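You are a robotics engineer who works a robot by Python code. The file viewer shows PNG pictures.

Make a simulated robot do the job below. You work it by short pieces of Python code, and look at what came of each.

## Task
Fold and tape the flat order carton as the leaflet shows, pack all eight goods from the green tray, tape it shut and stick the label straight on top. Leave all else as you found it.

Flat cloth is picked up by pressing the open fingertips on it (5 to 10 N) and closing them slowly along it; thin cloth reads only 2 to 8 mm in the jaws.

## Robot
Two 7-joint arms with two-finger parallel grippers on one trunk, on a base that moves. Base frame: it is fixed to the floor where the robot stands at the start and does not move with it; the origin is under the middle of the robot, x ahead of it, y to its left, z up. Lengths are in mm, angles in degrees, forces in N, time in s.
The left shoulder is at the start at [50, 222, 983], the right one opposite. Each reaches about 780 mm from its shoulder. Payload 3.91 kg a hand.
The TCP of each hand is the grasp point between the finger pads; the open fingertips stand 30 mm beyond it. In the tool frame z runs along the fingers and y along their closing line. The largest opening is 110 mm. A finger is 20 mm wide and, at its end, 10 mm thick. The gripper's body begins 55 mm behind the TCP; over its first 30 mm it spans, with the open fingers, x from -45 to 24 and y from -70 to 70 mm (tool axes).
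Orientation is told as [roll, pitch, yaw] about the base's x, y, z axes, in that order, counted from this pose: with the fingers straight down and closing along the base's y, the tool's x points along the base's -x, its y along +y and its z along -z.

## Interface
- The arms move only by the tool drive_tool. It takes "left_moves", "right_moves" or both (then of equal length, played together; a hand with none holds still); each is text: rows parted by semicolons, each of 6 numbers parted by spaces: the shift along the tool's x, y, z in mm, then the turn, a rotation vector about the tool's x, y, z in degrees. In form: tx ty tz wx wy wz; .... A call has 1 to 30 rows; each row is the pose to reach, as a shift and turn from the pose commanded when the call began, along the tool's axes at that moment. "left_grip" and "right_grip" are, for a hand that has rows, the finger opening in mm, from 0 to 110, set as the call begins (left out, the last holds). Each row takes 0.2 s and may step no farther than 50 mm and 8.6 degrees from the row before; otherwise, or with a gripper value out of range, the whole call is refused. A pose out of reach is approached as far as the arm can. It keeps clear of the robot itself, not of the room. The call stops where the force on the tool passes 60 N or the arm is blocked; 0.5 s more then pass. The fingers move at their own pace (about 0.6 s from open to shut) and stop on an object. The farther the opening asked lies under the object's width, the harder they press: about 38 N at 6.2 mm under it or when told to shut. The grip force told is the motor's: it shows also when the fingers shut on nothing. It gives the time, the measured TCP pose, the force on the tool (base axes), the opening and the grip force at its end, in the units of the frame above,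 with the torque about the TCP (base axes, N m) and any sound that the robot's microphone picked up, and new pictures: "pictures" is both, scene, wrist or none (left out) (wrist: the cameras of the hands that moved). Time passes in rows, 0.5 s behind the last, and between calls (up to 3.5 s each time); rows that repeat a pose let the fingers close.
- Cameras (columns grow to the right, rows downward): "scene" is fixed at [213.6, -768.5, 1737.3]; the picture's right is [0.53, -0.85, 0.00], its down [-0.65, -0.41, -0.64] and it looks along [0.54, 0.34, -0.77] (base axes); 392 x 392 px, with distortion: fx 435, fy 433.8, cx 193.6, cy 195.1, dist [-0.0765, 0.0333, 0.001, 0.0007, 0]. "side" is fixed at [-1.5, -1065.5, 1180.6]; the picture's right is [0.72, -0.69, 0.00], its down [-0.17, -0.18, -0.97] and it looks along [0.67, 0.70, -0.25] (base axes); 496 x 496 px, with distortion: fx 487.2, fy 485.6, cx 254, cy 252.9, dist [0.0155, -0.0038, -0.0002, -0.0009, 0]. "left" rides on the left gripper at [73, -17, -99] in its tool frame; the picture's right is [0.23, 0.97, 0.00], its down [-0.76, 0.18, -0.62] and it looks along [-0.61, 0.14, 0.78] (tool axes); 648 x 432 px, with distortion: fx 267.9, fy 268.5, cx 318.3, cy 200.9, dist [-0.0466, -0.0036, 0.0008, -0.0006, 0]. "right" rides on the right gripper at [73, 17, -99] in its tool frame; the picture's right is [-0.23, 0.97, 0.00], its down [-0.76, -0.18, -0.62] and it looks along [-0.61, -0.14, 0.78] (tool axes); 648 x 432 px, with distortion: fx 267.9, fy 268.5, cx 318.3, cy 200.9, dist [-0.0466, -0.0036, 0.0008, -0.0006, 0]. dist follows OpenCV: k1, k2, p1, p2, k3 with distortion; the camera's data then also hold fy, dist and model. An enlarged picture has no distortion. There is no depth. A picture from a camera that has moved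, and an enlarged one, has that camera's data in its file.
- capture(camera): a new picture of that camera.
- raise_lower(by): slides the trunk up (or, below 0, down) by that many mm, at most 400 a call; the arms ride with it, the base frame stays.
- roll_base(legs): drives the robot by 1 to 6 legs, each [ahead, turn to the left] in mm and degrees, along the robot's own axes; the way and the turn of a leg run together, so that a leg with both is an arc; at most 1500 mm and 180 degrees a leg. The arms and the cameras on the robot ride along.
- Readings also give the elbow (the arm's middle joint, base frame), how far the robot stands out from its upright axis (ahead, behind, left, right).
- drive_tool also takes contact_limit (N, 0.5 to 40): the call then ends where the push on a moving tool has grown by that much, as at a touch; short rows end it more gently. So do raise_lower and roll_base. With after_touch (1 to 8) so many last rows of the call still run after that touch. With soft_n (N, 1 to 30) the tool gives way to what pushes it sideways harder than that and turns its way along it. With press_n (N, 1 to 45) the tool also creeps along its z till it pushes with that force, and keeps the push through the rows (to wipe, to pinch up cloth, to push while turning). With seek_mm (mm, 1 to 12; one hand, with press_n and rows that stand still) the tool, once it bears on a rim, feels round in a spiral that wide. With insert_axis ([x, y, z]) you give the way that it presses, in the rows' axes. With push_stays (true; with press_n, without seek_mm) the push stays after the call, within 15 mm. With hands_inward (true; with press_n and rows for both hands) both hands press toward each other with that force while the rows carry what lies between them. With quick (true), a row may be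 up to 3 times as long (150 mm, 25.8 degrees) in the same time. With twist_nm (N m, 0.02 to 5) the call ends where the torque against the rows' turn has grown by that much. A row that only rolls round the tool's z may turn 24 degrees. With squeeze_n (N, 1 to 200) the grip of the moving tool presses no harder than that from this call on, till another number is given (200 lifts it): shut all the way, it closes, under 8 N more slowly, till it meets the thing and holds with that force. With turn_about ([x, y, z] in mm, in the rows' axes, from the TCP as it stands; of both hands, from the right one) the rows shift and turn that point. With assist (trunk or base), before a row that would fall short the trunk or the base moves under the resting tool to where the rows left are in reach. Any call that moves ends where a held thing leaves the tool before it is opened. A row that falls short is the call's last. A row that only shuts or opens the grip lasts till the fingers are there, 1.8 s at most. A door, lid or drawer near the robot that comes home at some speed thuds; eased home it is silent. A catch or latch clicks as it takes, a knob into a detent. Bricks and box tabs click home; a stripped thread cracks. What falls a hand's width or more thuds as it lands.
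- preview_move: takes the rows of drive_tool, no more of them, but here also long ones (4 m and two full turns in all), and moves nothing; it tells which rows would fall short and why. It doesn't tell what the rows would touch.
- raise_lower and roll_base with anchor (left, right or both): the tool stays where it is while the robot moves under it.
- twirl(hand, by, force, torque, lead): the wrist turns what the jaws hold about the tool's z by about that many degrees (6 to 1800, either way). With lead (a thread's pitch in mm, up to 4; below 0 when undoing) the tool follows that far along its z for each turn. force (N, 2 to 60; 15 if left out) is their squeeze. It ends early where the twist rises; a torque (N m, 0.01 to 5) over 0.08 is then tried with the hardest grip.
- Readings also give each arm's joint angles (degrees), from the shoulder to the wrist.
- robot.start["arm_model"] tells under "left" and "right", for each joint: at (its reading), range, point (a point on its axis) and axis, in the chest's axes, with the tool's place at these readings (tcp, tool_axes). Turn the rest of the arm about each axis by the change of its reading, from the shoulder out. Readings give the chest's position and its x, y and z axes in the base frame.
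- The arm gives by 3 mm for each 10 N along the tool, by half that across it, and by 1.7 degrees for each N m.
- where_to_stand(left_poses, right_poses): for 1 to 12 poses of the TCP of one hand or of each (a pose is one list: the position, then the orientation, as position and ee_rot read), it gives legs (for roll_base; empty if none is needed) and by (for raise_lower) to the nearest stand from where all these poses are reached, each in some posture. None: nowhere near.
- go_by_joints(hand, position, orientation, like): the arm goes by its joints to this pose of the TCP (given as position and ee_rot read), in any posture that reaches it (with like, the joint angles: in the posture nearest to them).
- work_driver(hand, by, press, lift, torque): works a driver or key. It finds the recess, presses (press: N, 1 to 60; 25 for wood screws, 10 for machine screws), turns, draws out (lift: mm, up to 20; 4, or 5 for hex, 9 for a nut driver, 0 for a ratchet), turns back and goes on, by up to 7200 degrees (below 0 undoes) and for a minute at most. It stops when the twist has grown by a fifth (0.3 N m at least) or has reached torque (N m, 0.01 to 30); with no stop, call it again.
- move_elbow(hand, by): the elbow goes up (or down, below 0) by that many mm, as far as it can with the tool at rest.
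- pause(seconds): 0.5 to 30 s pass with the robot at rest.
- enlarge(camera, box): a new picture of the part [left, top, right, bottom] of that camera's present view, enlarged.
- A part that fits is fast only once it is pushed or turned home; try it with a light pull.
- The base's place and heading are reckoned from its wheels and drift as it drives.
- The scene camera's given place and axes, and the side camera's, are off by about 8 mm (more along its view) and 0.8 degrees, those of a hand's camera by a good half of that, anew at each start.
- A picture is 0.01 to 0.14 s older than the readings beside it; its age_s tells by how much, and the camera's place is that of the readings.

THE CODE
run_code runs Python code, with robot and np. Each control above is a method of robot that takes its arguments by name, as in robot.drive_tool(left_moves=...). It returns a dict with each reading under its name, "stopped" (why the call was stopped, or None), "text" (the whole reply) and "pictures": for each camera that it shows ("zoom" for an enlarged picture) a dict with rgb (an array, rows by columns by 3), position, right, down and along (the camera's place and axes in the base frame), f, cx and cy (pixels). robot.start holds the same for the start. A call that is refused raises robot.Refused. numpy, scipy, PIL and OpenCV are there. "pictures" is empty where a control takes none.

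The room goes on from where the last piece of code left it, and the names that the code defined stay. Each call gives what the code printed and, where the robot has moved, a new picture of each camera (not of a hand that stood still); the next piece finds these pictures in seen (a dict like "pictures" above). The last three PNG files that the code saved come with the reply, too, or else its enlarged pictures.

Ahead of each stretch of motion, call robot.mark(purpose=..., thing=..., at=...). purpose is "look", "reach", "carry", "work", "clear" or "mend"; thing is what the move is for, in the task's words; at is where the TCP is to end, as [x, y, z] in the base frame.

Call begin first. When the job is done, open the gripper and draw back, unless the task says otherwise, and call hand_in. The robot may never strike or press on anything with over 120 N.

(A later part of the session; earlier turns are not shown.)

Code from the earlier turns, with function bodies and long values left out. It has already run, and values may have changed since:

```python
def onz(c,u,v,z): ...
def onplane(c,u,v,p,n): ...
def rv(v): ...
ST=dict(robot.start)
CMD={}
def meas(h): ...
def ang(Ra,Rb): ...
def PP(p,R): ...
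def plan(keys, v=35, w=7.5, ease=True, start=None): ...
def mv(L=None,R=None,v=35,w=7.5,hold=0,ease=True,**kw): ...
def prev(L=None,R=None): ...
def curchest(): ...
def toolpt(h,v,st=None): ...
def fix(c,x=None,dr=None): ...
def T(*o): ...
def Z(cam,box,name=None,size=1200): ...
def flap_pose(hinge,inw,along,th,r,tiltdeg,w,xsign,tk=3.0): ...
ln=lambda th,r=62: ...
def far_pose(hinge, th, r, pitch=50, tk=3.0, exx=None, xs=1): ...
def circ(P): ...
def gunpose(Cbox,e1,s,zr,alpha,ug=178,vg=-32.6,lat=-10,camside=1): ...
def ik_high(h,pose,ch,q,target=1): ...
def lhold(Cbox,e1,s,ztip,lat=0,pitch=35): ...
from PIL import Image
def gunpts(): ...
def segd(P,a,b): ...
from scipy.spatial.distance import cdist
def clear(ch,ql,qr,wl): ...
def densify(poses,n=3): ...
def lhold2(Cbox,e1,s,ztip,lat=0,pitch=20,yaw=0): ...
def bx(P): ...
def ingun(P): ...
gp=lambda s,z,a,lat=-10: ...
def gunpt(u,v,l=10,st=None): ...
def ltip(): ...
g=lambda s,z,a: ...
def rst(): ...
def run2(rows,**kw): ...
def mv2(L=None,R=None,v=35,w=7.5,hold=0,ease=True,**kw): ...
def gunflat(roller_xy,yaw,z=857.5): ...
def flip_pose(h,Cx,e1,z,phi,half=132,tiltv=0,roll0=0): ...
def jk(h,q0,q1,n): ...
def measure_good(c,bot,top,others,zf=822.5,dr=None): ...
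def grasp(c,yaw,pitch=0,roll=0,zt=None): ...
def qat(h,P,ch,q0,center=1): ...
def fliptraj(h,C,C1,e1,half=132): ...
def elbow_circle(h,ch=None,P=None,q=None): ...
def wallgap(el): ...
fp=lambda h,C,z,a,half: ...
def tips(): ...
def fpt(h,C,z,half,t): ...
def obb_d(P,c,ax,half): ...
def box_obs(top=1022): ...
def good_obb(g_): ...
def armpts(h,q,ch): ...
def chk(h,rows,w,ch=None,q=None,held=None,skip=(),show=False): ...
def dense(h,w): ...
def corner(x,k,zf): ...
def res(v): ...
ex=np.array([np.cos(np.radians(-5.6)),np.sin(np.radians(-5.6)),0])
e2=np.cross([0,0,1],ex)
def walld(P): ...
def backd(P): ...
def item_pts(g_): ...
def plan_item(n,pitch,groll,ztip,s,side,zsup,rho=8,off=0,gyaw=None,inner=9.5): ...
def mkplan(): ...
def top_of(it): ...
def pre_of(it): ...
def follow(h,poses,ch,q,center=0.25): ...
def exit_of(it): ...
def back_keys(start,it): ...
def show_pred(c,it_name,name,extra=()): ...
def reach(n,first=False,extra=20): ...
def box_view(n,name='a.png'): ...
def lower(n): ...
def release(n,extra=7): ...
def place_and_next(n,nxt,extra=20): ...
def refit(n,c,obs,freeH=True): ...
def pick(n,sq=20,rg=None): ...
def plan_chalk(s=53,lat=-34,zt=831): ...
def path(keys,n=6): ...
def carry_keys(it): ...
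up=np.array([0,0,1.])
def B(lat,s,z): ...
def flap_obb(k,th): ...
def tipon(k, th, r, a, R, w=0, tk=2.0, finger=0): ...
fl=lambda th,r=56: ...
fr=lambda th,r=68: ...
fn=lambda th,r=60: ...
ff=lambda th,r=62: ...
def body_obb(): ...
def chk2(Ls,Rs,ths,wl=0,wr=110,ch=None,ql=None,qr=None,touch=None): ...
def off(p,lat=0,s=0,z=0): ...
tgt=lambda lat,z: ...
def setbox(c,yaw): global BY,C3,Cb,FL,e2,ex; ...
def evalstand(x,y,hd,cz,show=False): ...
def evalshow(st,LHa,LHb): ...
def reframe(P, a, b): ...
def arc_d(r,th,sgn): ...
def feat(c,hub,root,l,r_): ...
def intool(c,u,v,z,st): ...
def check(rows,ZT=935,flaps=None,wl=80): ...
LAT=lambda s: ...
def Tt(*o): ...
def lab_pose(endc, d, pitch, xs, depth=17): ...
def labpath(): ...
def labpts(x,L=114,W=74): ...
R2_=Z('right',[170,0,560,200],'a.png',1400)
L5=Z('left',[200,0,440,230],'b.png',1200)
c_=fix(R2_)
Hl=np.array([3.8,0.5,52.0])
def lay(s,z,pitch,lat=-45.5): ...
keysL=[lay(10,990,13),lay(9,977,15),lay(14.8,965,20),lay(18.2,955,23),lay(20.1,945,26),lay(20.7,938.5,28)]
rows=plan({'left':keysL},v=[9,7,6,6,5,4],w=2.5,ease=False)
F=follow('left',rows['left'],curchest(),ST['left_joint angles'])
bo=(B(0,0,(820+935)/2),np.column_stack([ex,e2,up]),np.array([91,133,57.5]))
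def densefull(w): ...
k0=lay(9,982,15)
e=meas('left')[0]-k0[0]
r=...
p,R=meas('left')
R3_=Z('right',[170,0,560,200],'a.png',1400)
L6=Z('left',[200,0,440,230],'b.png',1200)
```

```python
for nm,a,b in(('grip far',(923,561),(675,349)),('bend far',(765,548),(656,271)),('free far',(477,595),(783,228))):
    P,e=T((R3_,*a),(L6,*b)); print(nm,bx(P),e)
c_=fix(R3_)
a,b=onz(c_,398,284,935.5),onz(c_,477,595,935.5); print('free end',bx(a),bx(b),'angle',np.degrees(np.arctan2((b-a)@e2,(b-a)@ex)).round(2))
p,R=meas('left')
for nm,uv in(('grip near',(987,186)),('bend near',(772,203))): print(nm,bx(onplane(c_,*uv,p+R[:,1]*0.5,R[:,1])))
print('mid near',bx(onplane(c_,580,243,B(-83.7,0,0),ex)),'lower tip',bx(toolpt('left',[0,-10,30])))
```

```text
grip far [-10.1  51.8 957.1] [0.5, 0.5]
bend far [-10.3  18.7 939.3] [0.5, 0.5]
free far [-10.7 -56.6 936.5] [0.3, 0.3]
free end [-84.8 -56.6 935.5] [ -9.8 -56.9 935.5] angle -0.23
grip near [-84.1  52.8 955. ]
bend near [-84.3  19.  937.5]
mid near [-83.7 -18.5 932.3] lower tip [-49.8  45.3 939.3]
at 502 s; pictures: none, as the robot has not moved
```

```python
RP=lambda s,z,lat=-47: PP(B(lat,s,z+30),[0,0,-8.15])
CMD['right']=meas('right')
ks=[RP(-24,975),RP(-20,944)]
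PLh=meas('left'); W=PLh[0]+densefull(0)@PLh[1].T
print([round(cdist(W,k[0]+dense('right',29)@k[1].T).min()) for k in path([CMD['right']]+ks+[RP(-20,933)],3)])
rr=prev(R=ks+[RP(-20,930)])
robot.mark(purpose='work',thing='label: press on',at=RP(-20,935)[0].round().tolist())
r=mv(R=ks,v=[26,20],rg=29); print(bx(toolpt('right',[0,0,30])))
if not r['stopped']:
    CMD['right']=meas('right')
    r=mv(R=[RP(-20,927)],v=3.5,ease=False,contact_limit=8); print(bx(toolpt('right',[0,0,30])),ST['left_contact_force'])
R4_=Z('right',[100,0,560,280],'a.png',1400); S7=Z('side',[190,210,330,300],'c.png',1300)
```

```text
[73, 55, 40, 35, 33, 32, 31, 29, 28]
every row is in reach
t=504.2 stop=None
 r p[593.1, -441.5, 973.3] e[0.0, 0.0, -8.1] F[0.0, -0.5, 0.4] T[0.01, -0.01, 0.02] w29.0 g0.1 q[-50, 139, 35, 113, 110, -57, 46]
  right joints allow a turn about the tool's z of: [130.0, -220.0] | stops so far: 1
[-45.8 -19.4 943.3]
t=505.7 stop=stopped in row 5 (right hand): the force on the tool changed by as much as was asked; the commanded pose now lies on the row's line, as far along as the tool got
 r p[594.6, -441.6, 966.7] e[0.1, 0.0, -8.1] F[0.3, -0.4, 1.1] T[0.05, 0.03, -0.02] w28.9 g0.1 q[-51, 140, 35, 113, 110, -56, 46]
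  right joints allow a turn about the tool's z of: [130.0, -220.0] | stops so far: 1 | stopped in row 5 (right hand): the force on the tool changed by as much as was asked; the commanded pose now lies on the row's line, as far along as the tool got
[-44.3 -19.2 936.7] [0.7, 0.4, -1.4]
at 506 s; pictures: scene, right, side, a.png, c.png
```

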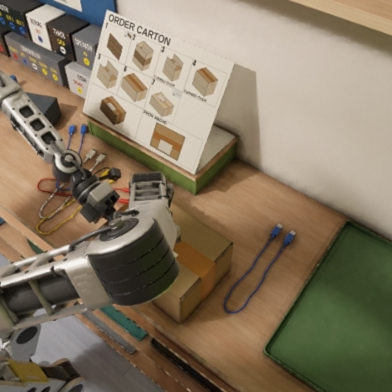

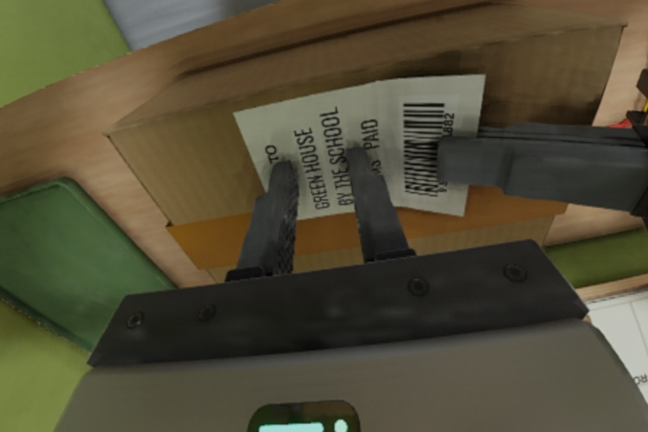

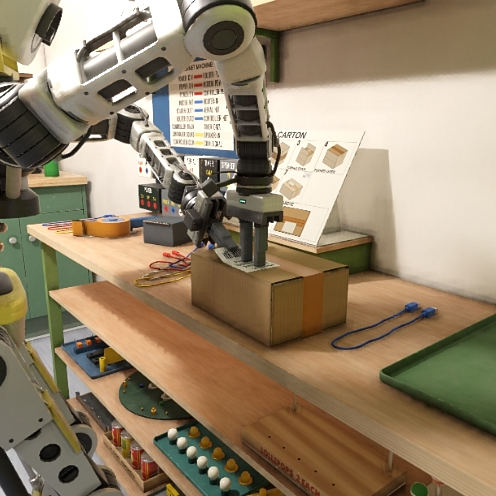

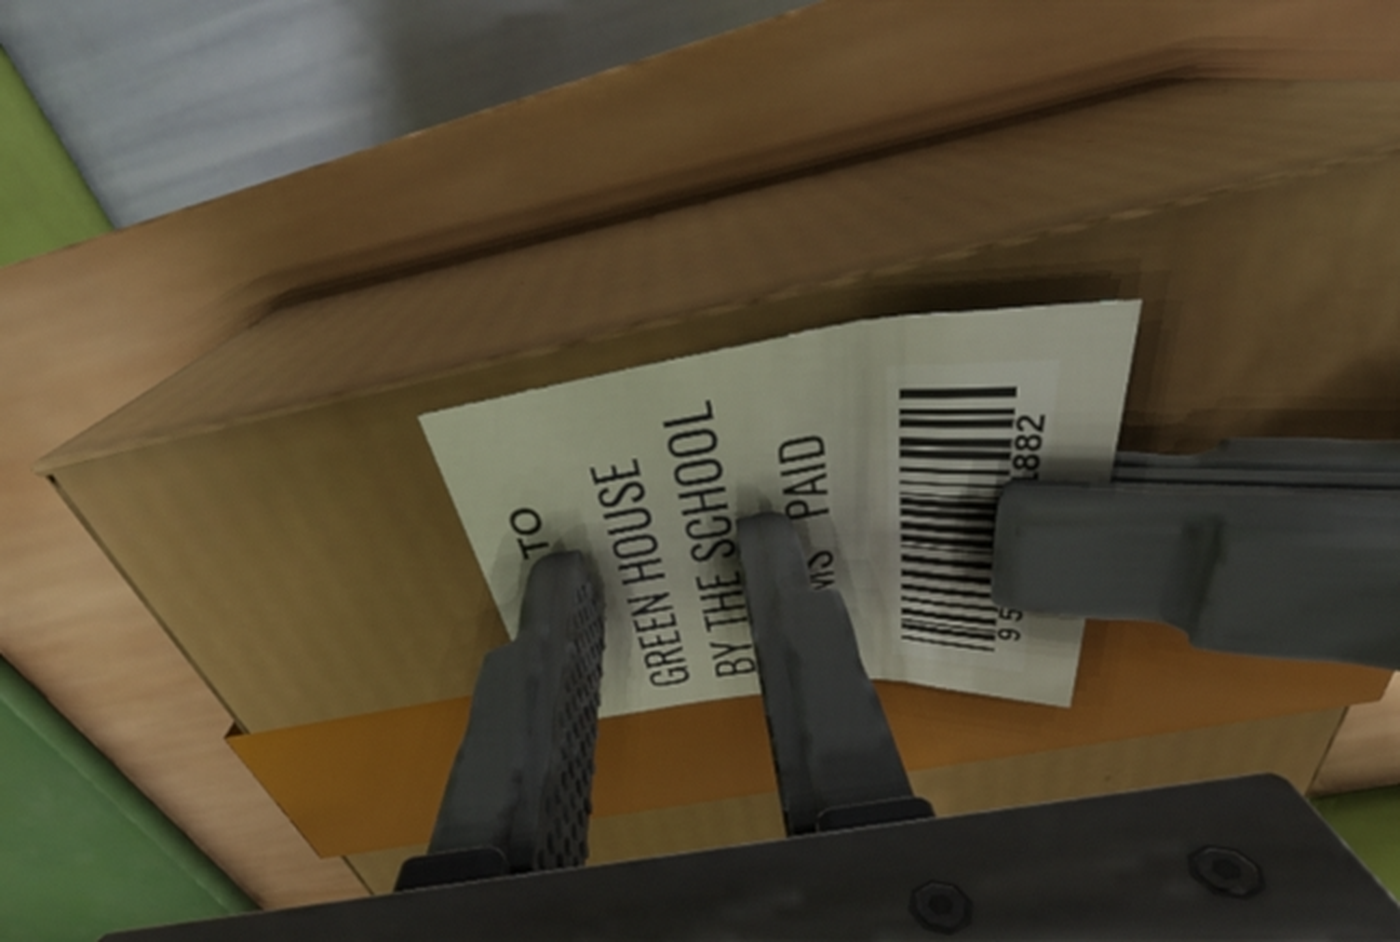

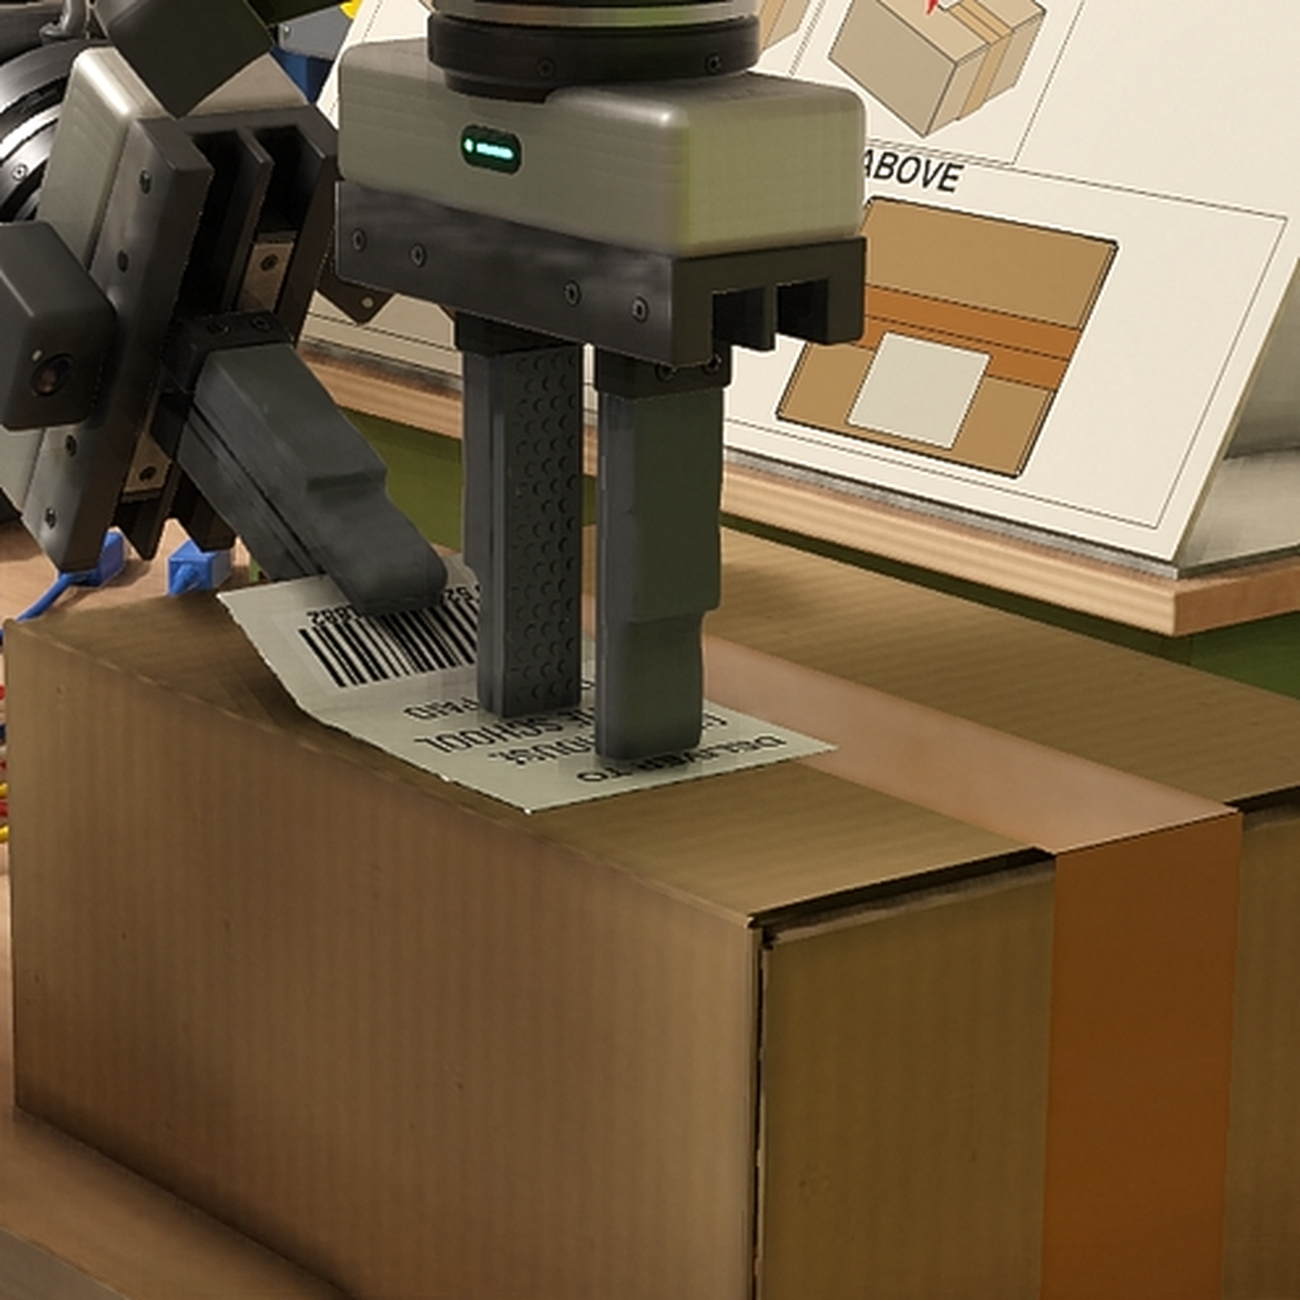

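```python
for h in CMD: CMD[h]=meas(h)
RPR=(CMD['right'][0]-up*4.0,CMD['right'][1]); l0=CMD['left']
r=mv2(L=[l0],R=[RPR],v=2.5,ease=False,hold=2); print(r.get('right_mean force'))
zl,yl=l0[1][:,2],l0[1][:,1]
ks=[(l0[0]+yl*1.5,l0[1]),(l0[0]+yl*1.5-zl*24,l0[1]),(l0[0]+yl*1.5-zl*60+e2*25+up*12,l0[1])]
robot.mark(purpose='clear',thing='label',at=ks[-1][0].round().tolist())
rows=plan({'left':ks,'right':[RPR]*3},v=[1,8,24],ease=False)
r=run2(rows,lg=7)
R4_=Z('right',[100,0,560,280],'a.png',1400); S7=Z('side',[190,210,330,300],'c.png',1300)
```

```text
t=506.6 stop=None
 l p[602.3, -355.1, 960.5] e[62.1, -0.1, 171.7] F[0.2, 1.2, -4.6] T[0.17, -0.05, 0.02] w0.0 g38.1 q[93, 14, -119, 101, -2, -2, 1]
 r p[593.1, -441.7, 964.9] e[0.2, -0.2, -8.0] F[0.8, -0.3, 8.8] T[0.05, 0.04, 0.0] w29.0 g0.0 q[-52, 139, 35, 113, 109, -55, 46]
  left joints allow a turn about the tool's z of: [270.0, -300.0] | right joints allow a turn about the tool's z of: [130.0, -220.0] | stops so far: 1
[0.14, -0.49, 8.14]
t=510.3 stop=None
 l p[613.9, -278.1, 1001.6] e[62.2, -0.2, 171.5] F[-0.1, -0.1, 0.1] T[0.0, -0.03, 0.01] w7.9 g0.0 q[102, 30, -122, 114, -3, 2, 1]
 r p[593.1, -441.6, 964.8] e[0.0, -0.3, -8.0] F[0.8, -0.5, 6.9] T[0.03, 0.07, 0.04] w28.9 g0.0 q[-52, 140, 35, 113, 109, -56, 46]
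  left joints allow a turn about the tool's z of: [240.0, -250.0] | right joints allow a turn about the tool's z of: [130.0, -220.0] | stops so far: 1
at 510 s; pictures: scene, left, side, a.png, c.png
```

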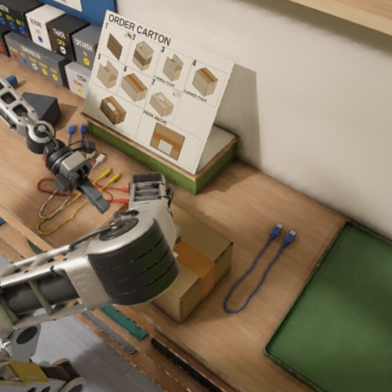

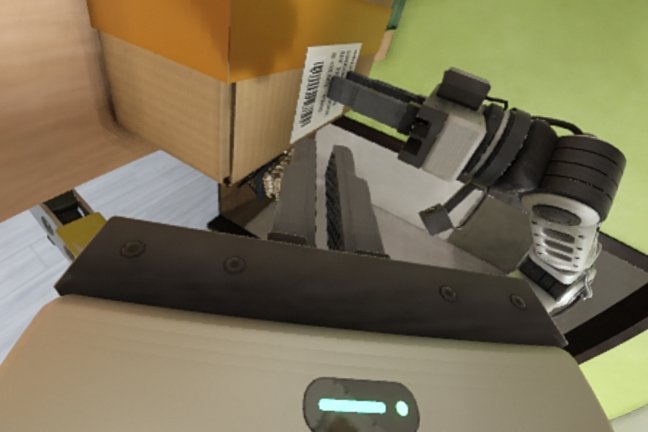

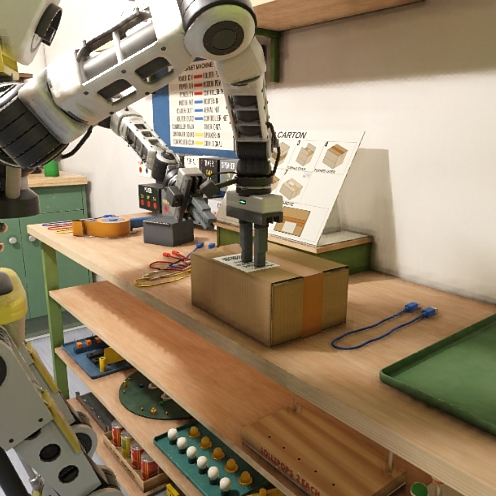

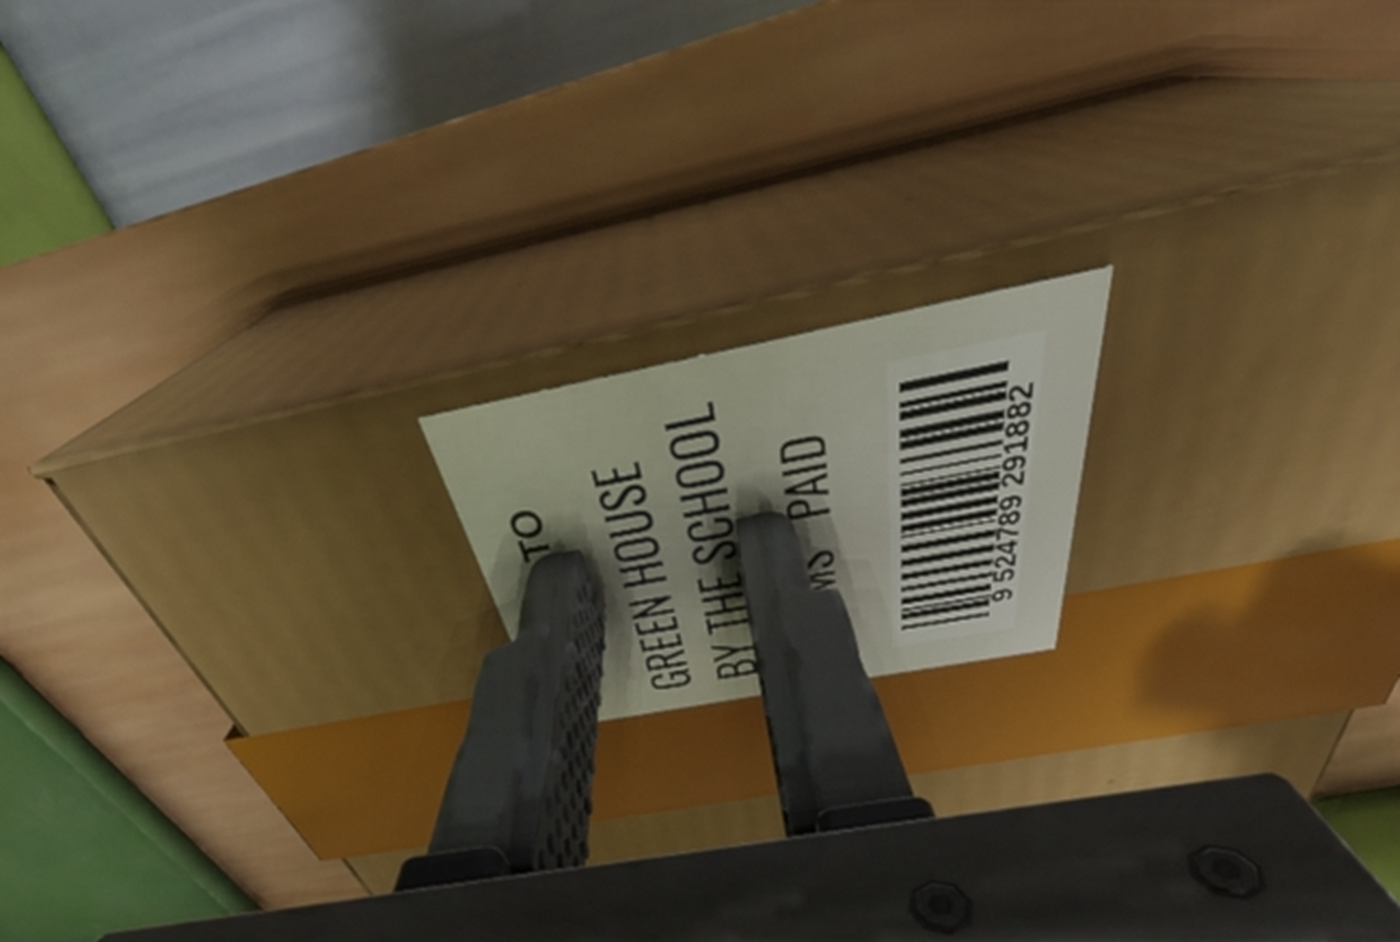

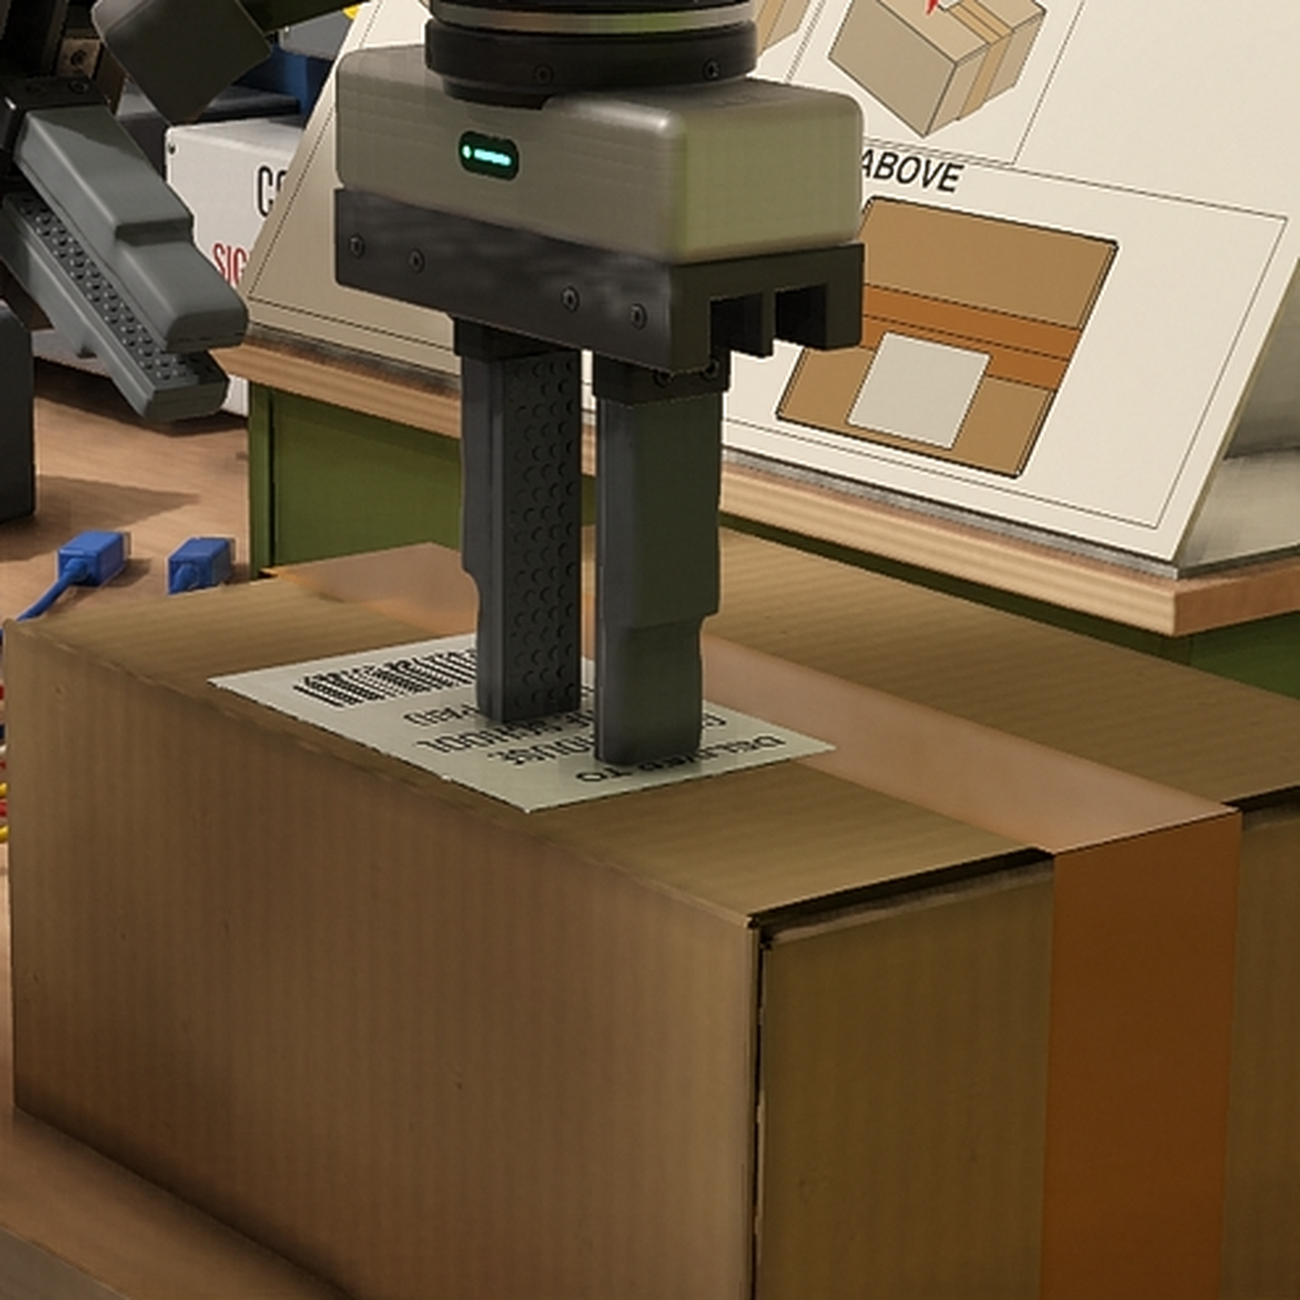

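```python
CMD['right']=RPR
robot.mark(purpose='work',thing='label: press on',at=RP(20,935)[0].round().tolist())
def pressat(s,s0):
    ks=[RP(s0,944,-47.5),RP(s,944,-47.5),RP(s,937,-47.5),RP(s,928.5,-47.5)]
    r=mv2(R=ks,v=[10,22,7,4.5],ease=False,hold=3); print(r.get('right_mean force'),bx(toolpt('right',[0,0,30]))); return r
r=pressat(19.5,-19)
if not r['stopped']: r=pressat(-19.5,19.5)
R4_=Z('right',[100,0,560,280],'a.png',1400)
```

```text
t=512.2 stop=None
 r p[593.9, -404.7, 964.8] e[-0.1, -0.2, -8.0] F[-2.7, -2.7, 16.8] T[0.02, 0.17, 0.01] w28.9 g0.0 q[-55, 144, 40, 114, 108, -56, 54]
  right joints allow a turn about the tool's z of: [120.0, -230.0] | stops so far: 1
[-2.45, -3.13, 17.41] [-50.1  17.1 934.8]
t=514.3 stop=None
 r p[588.6, -442.2, 965.1] e[-0.1, -0.2, -8.1] F[-1.5, -3.8, 16.1] T[-0.04, 0.17, -0.04] w29.0 g0.0 q[-53, 138, 37, 114, 107, -57, 48]
  right joints allow a turn about the tool's z of: [130.0, -220.0] | stops so far: 1
[-1.84, -3.95, 17.08] [-50.1 -20.8 935.1]
at 514 s; pictures: scene, right, side, a.png
```

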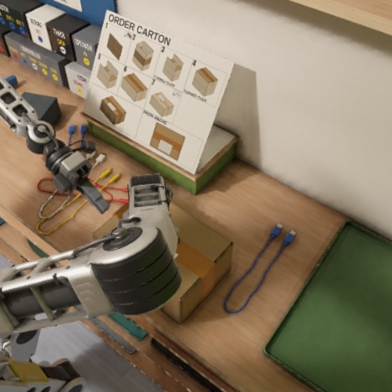

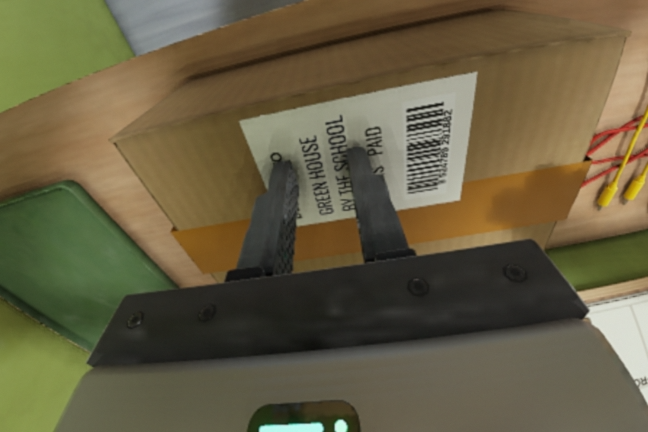

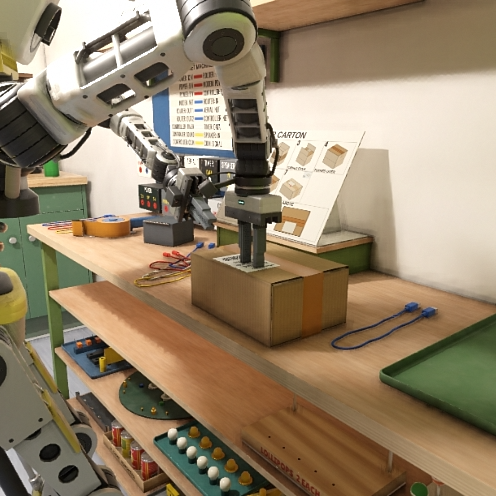

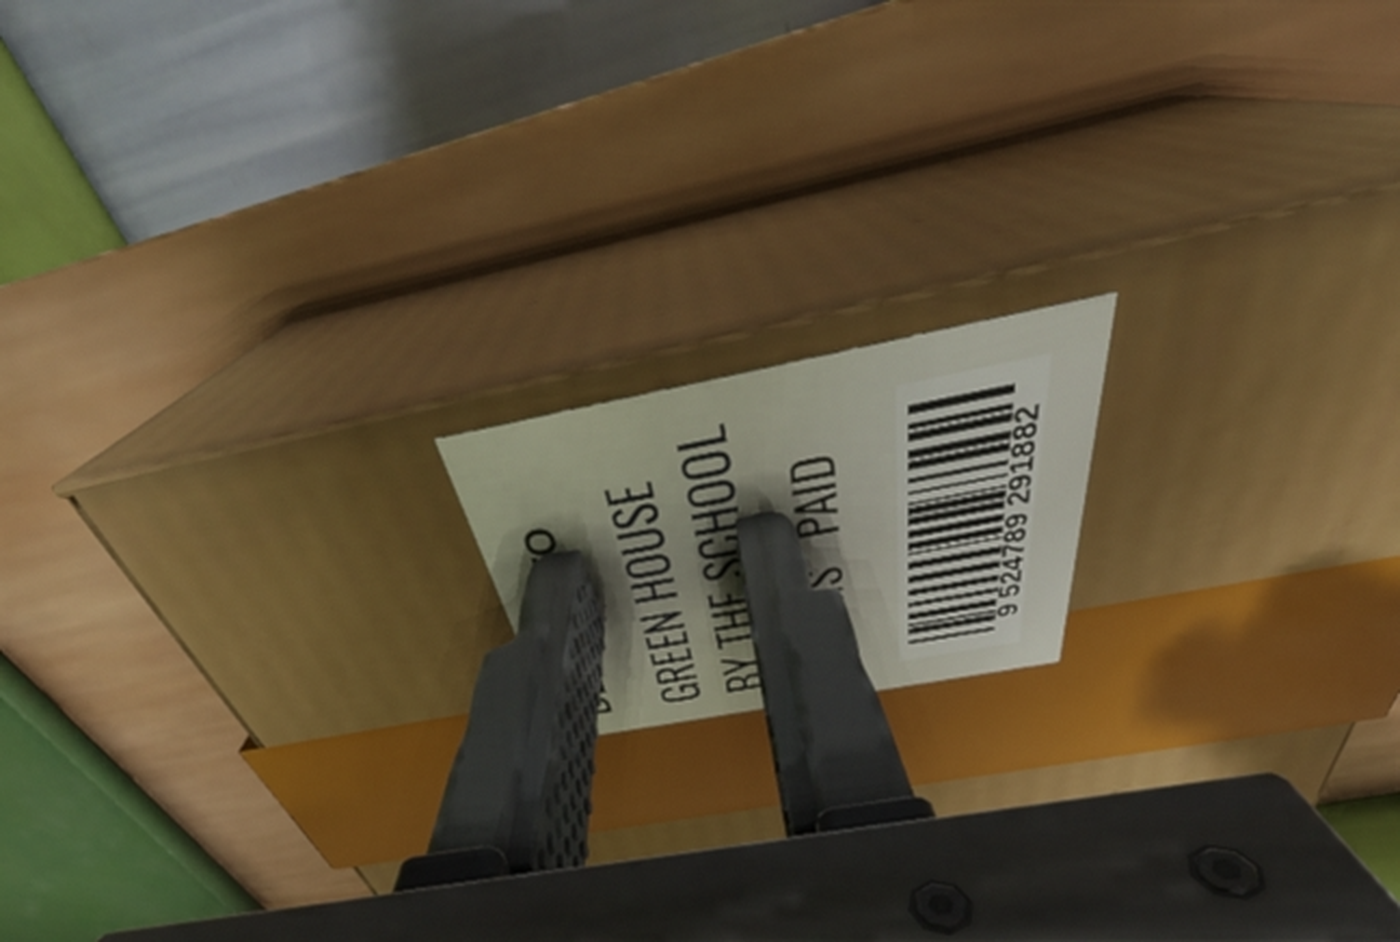

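```python
CMD['left']=meas('left'); l0=CMD['left']
Rk=[RP(-20,965,-48),PP(B(-95,-35,1090),[0,-8,-8.15])]
Lk=[(l0[0]+e2*10+up*10,l0[1]),(l0[0]+e2*45+up*65-ex*15,l0[1])]
rr=prev(Lk,Rk)
if 'every row' in rr['text']:
    robot.mark(purpose='clear',thing='carton',at=Rk[-1][0].round().tolist())
    r=mv(L=Lk,R=Rk,v=[20,36],lg=80,rg=80)
F1=Z('right',[120,0,580,260],'a.png',1400); F2=Z('side',[40,170,460,400],'b.png',1400); F3=Z('left',[60,0,460,260],'c.png',1300)
```

```text
every row is in reach
t=516.0 stop=None
 l p[607.3, -231.6, 1067.7] e[62.2, -0.2, 171.5] F[-0.7, 0.3, -0.6] T[-0.02, 0.0, 0.0] w79.8 g0.2 q[118, 38, -127, 124, 0, 7, 6]
 r p[541.4, -451.2, 1089.4] e[0.0, -8.0, -8.3] F[0.2, 0.7, 0.2] T[-0.01, 0.03, -0.01] w79.6 g0.0 q[-27, 123, 39, 127, 112, -73, 48]
  left joints allow a turn about the tool's z of: [240.0, -230.0] | right joints allow a turn about the tool's z of: [140.0, -220.0] | stops so far: 1
at 516 s; pictures: scene, right, left, side, a.png, b.png, c.png
```

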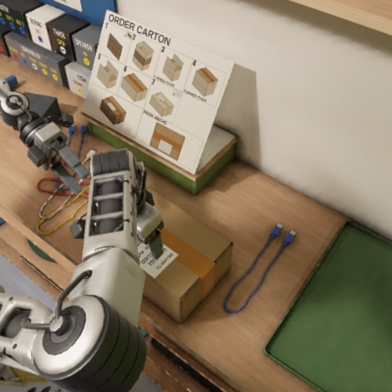

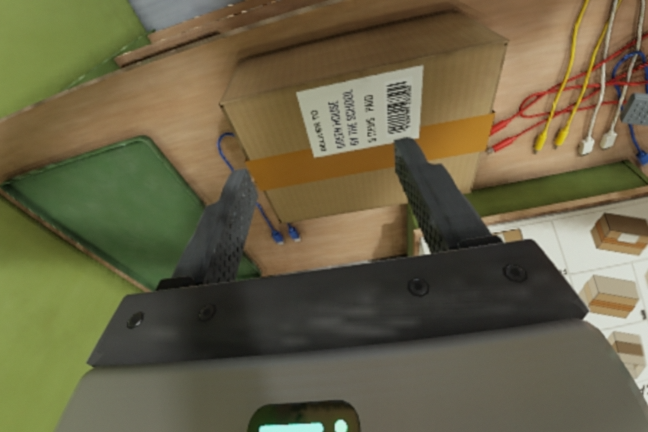

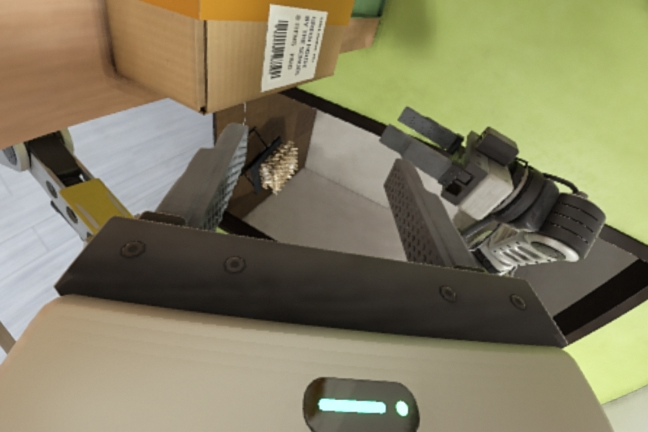

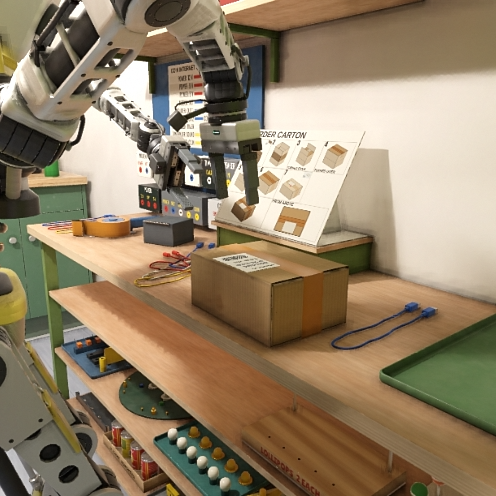

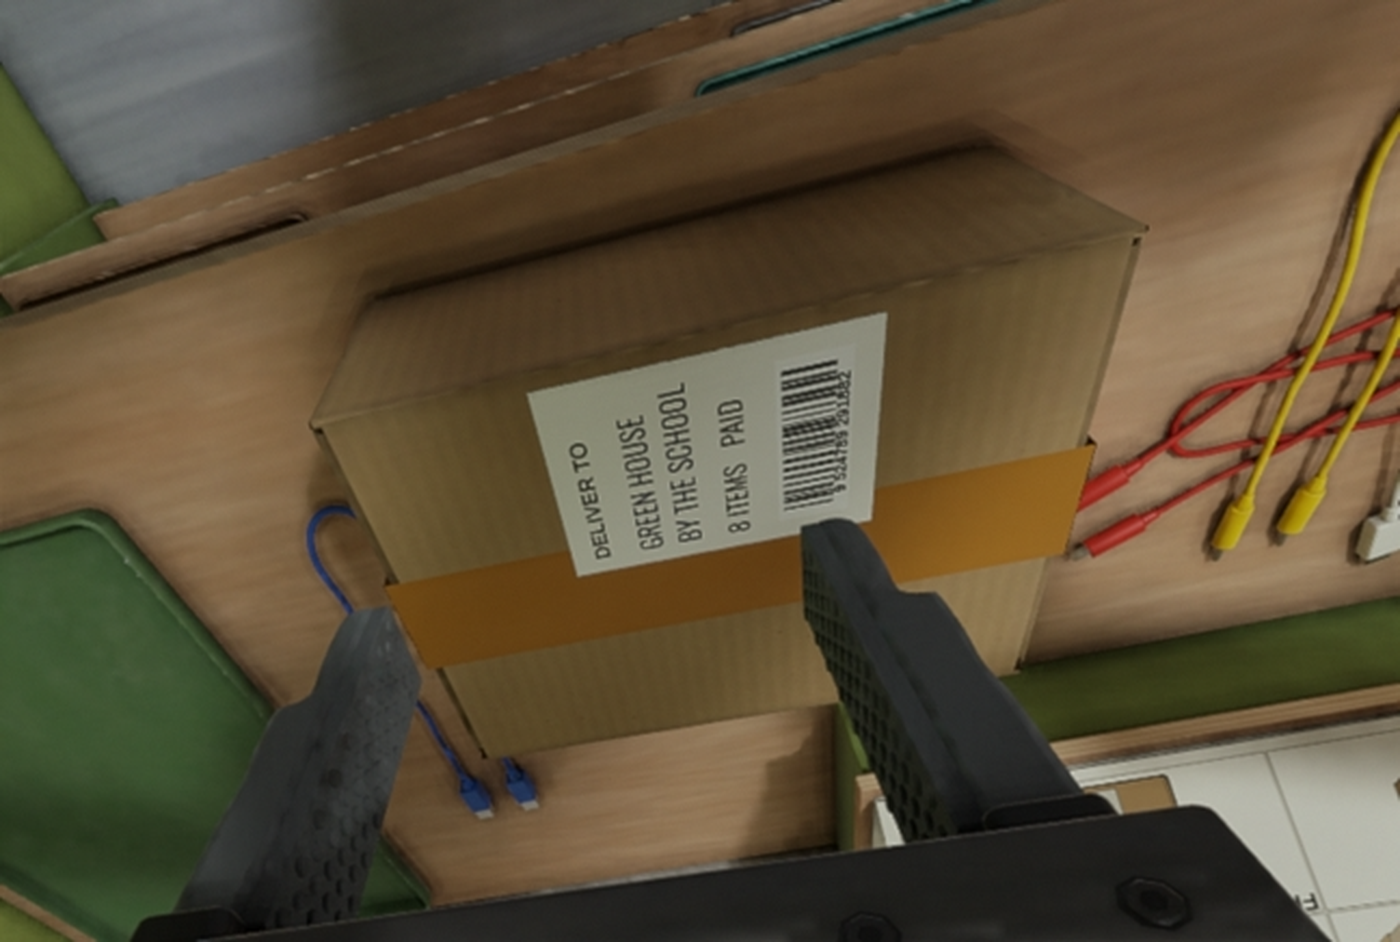

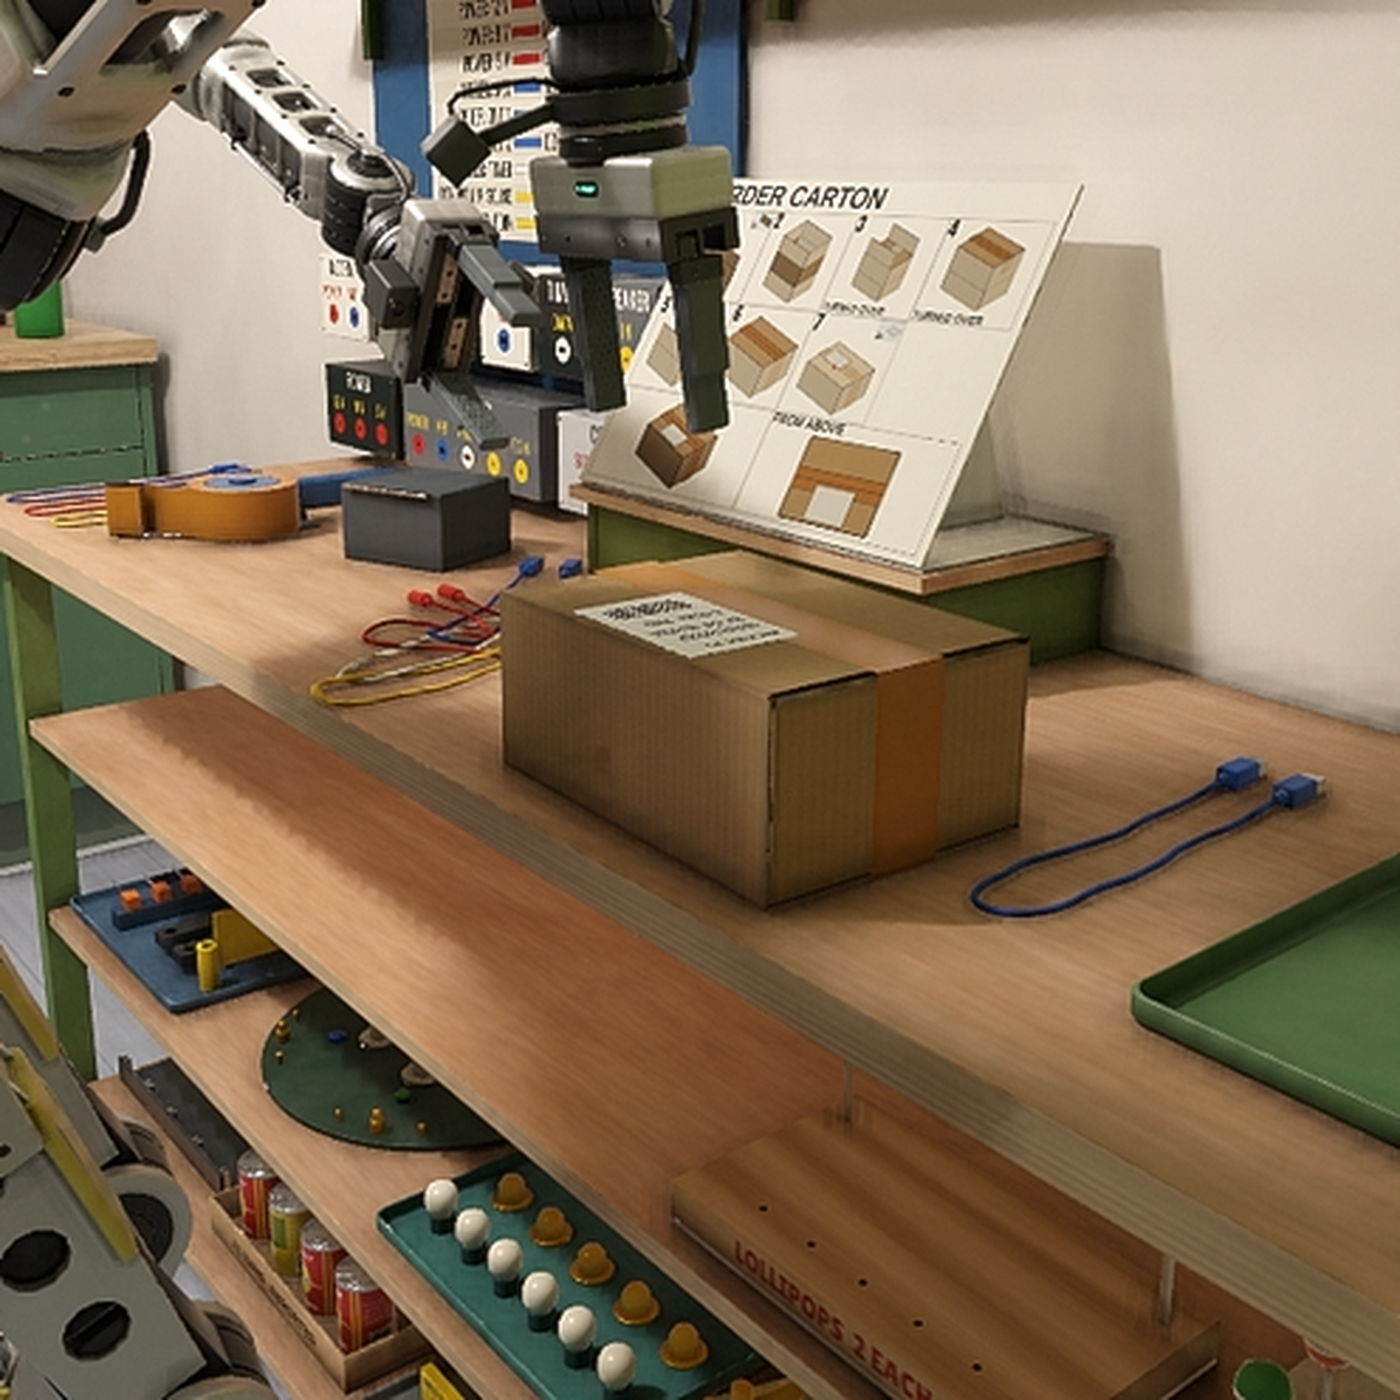

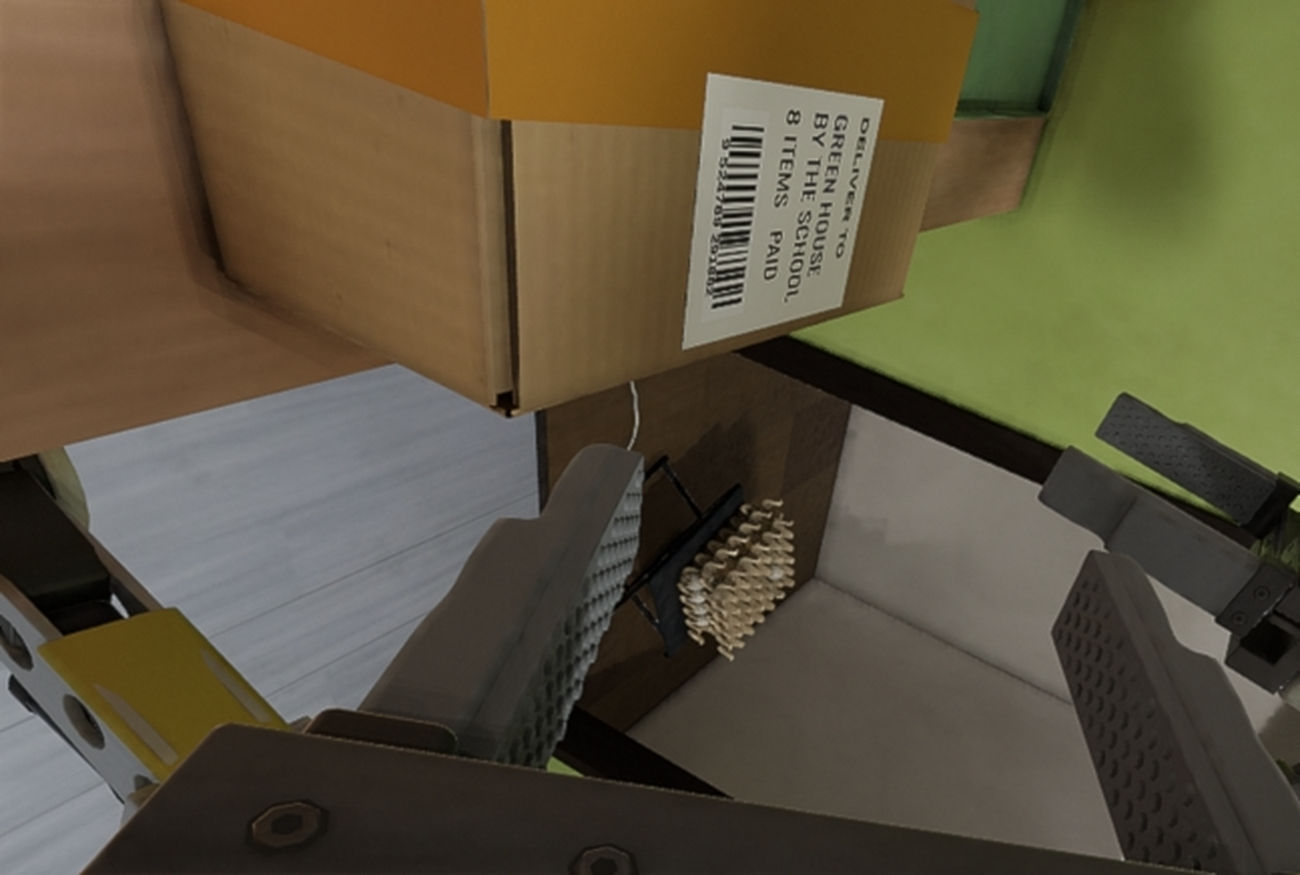

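```python
c_=fix(F1)
Lc=[onz(c_,u,v,935.5) for u,v in[(527,393),(887,312),(871,520),(578,576)]]; Bn=[onz(c_,u,v,934) for u,v in[(311,423),(1148,228)]]
a=lambda d:np.degrees(np.arctan2(d[1],d[0])); print([bx(p) for p in Lc],[bx(p) for p in Bn],'label vs edge',round(a(Lc[1]-Lc[0]+Lc[2]-Lc[3])-a(Bn[1]-Bn[0]),2))
for cam,nm in(('side','a.png'),('scene','b.png')):
    s0=robot.start['pictures'][cam]['rgb']; s1=robot.capture(camera=cam)['pictures'][cam]['rgb']
    im=Image.fromarray(np.hstack([s0,s1])); im.resize((int(im.width*1.7),int(im.height*1.7)),Image.LANCZOS).save(nm)
```

```text
[array([-85.4, -56.6, 935.5]), array([-85.2,  56.7, 935.5]), array([-10.1,  56.4, 935.5]), array([-10.4, -56.5, 935.5])] [array([ -91. , -129.3,  934. ]), array([-91.6, 129.6, 934. ])] label vs edge -0.24
at 516 s; pictures: a.png, b.png
```

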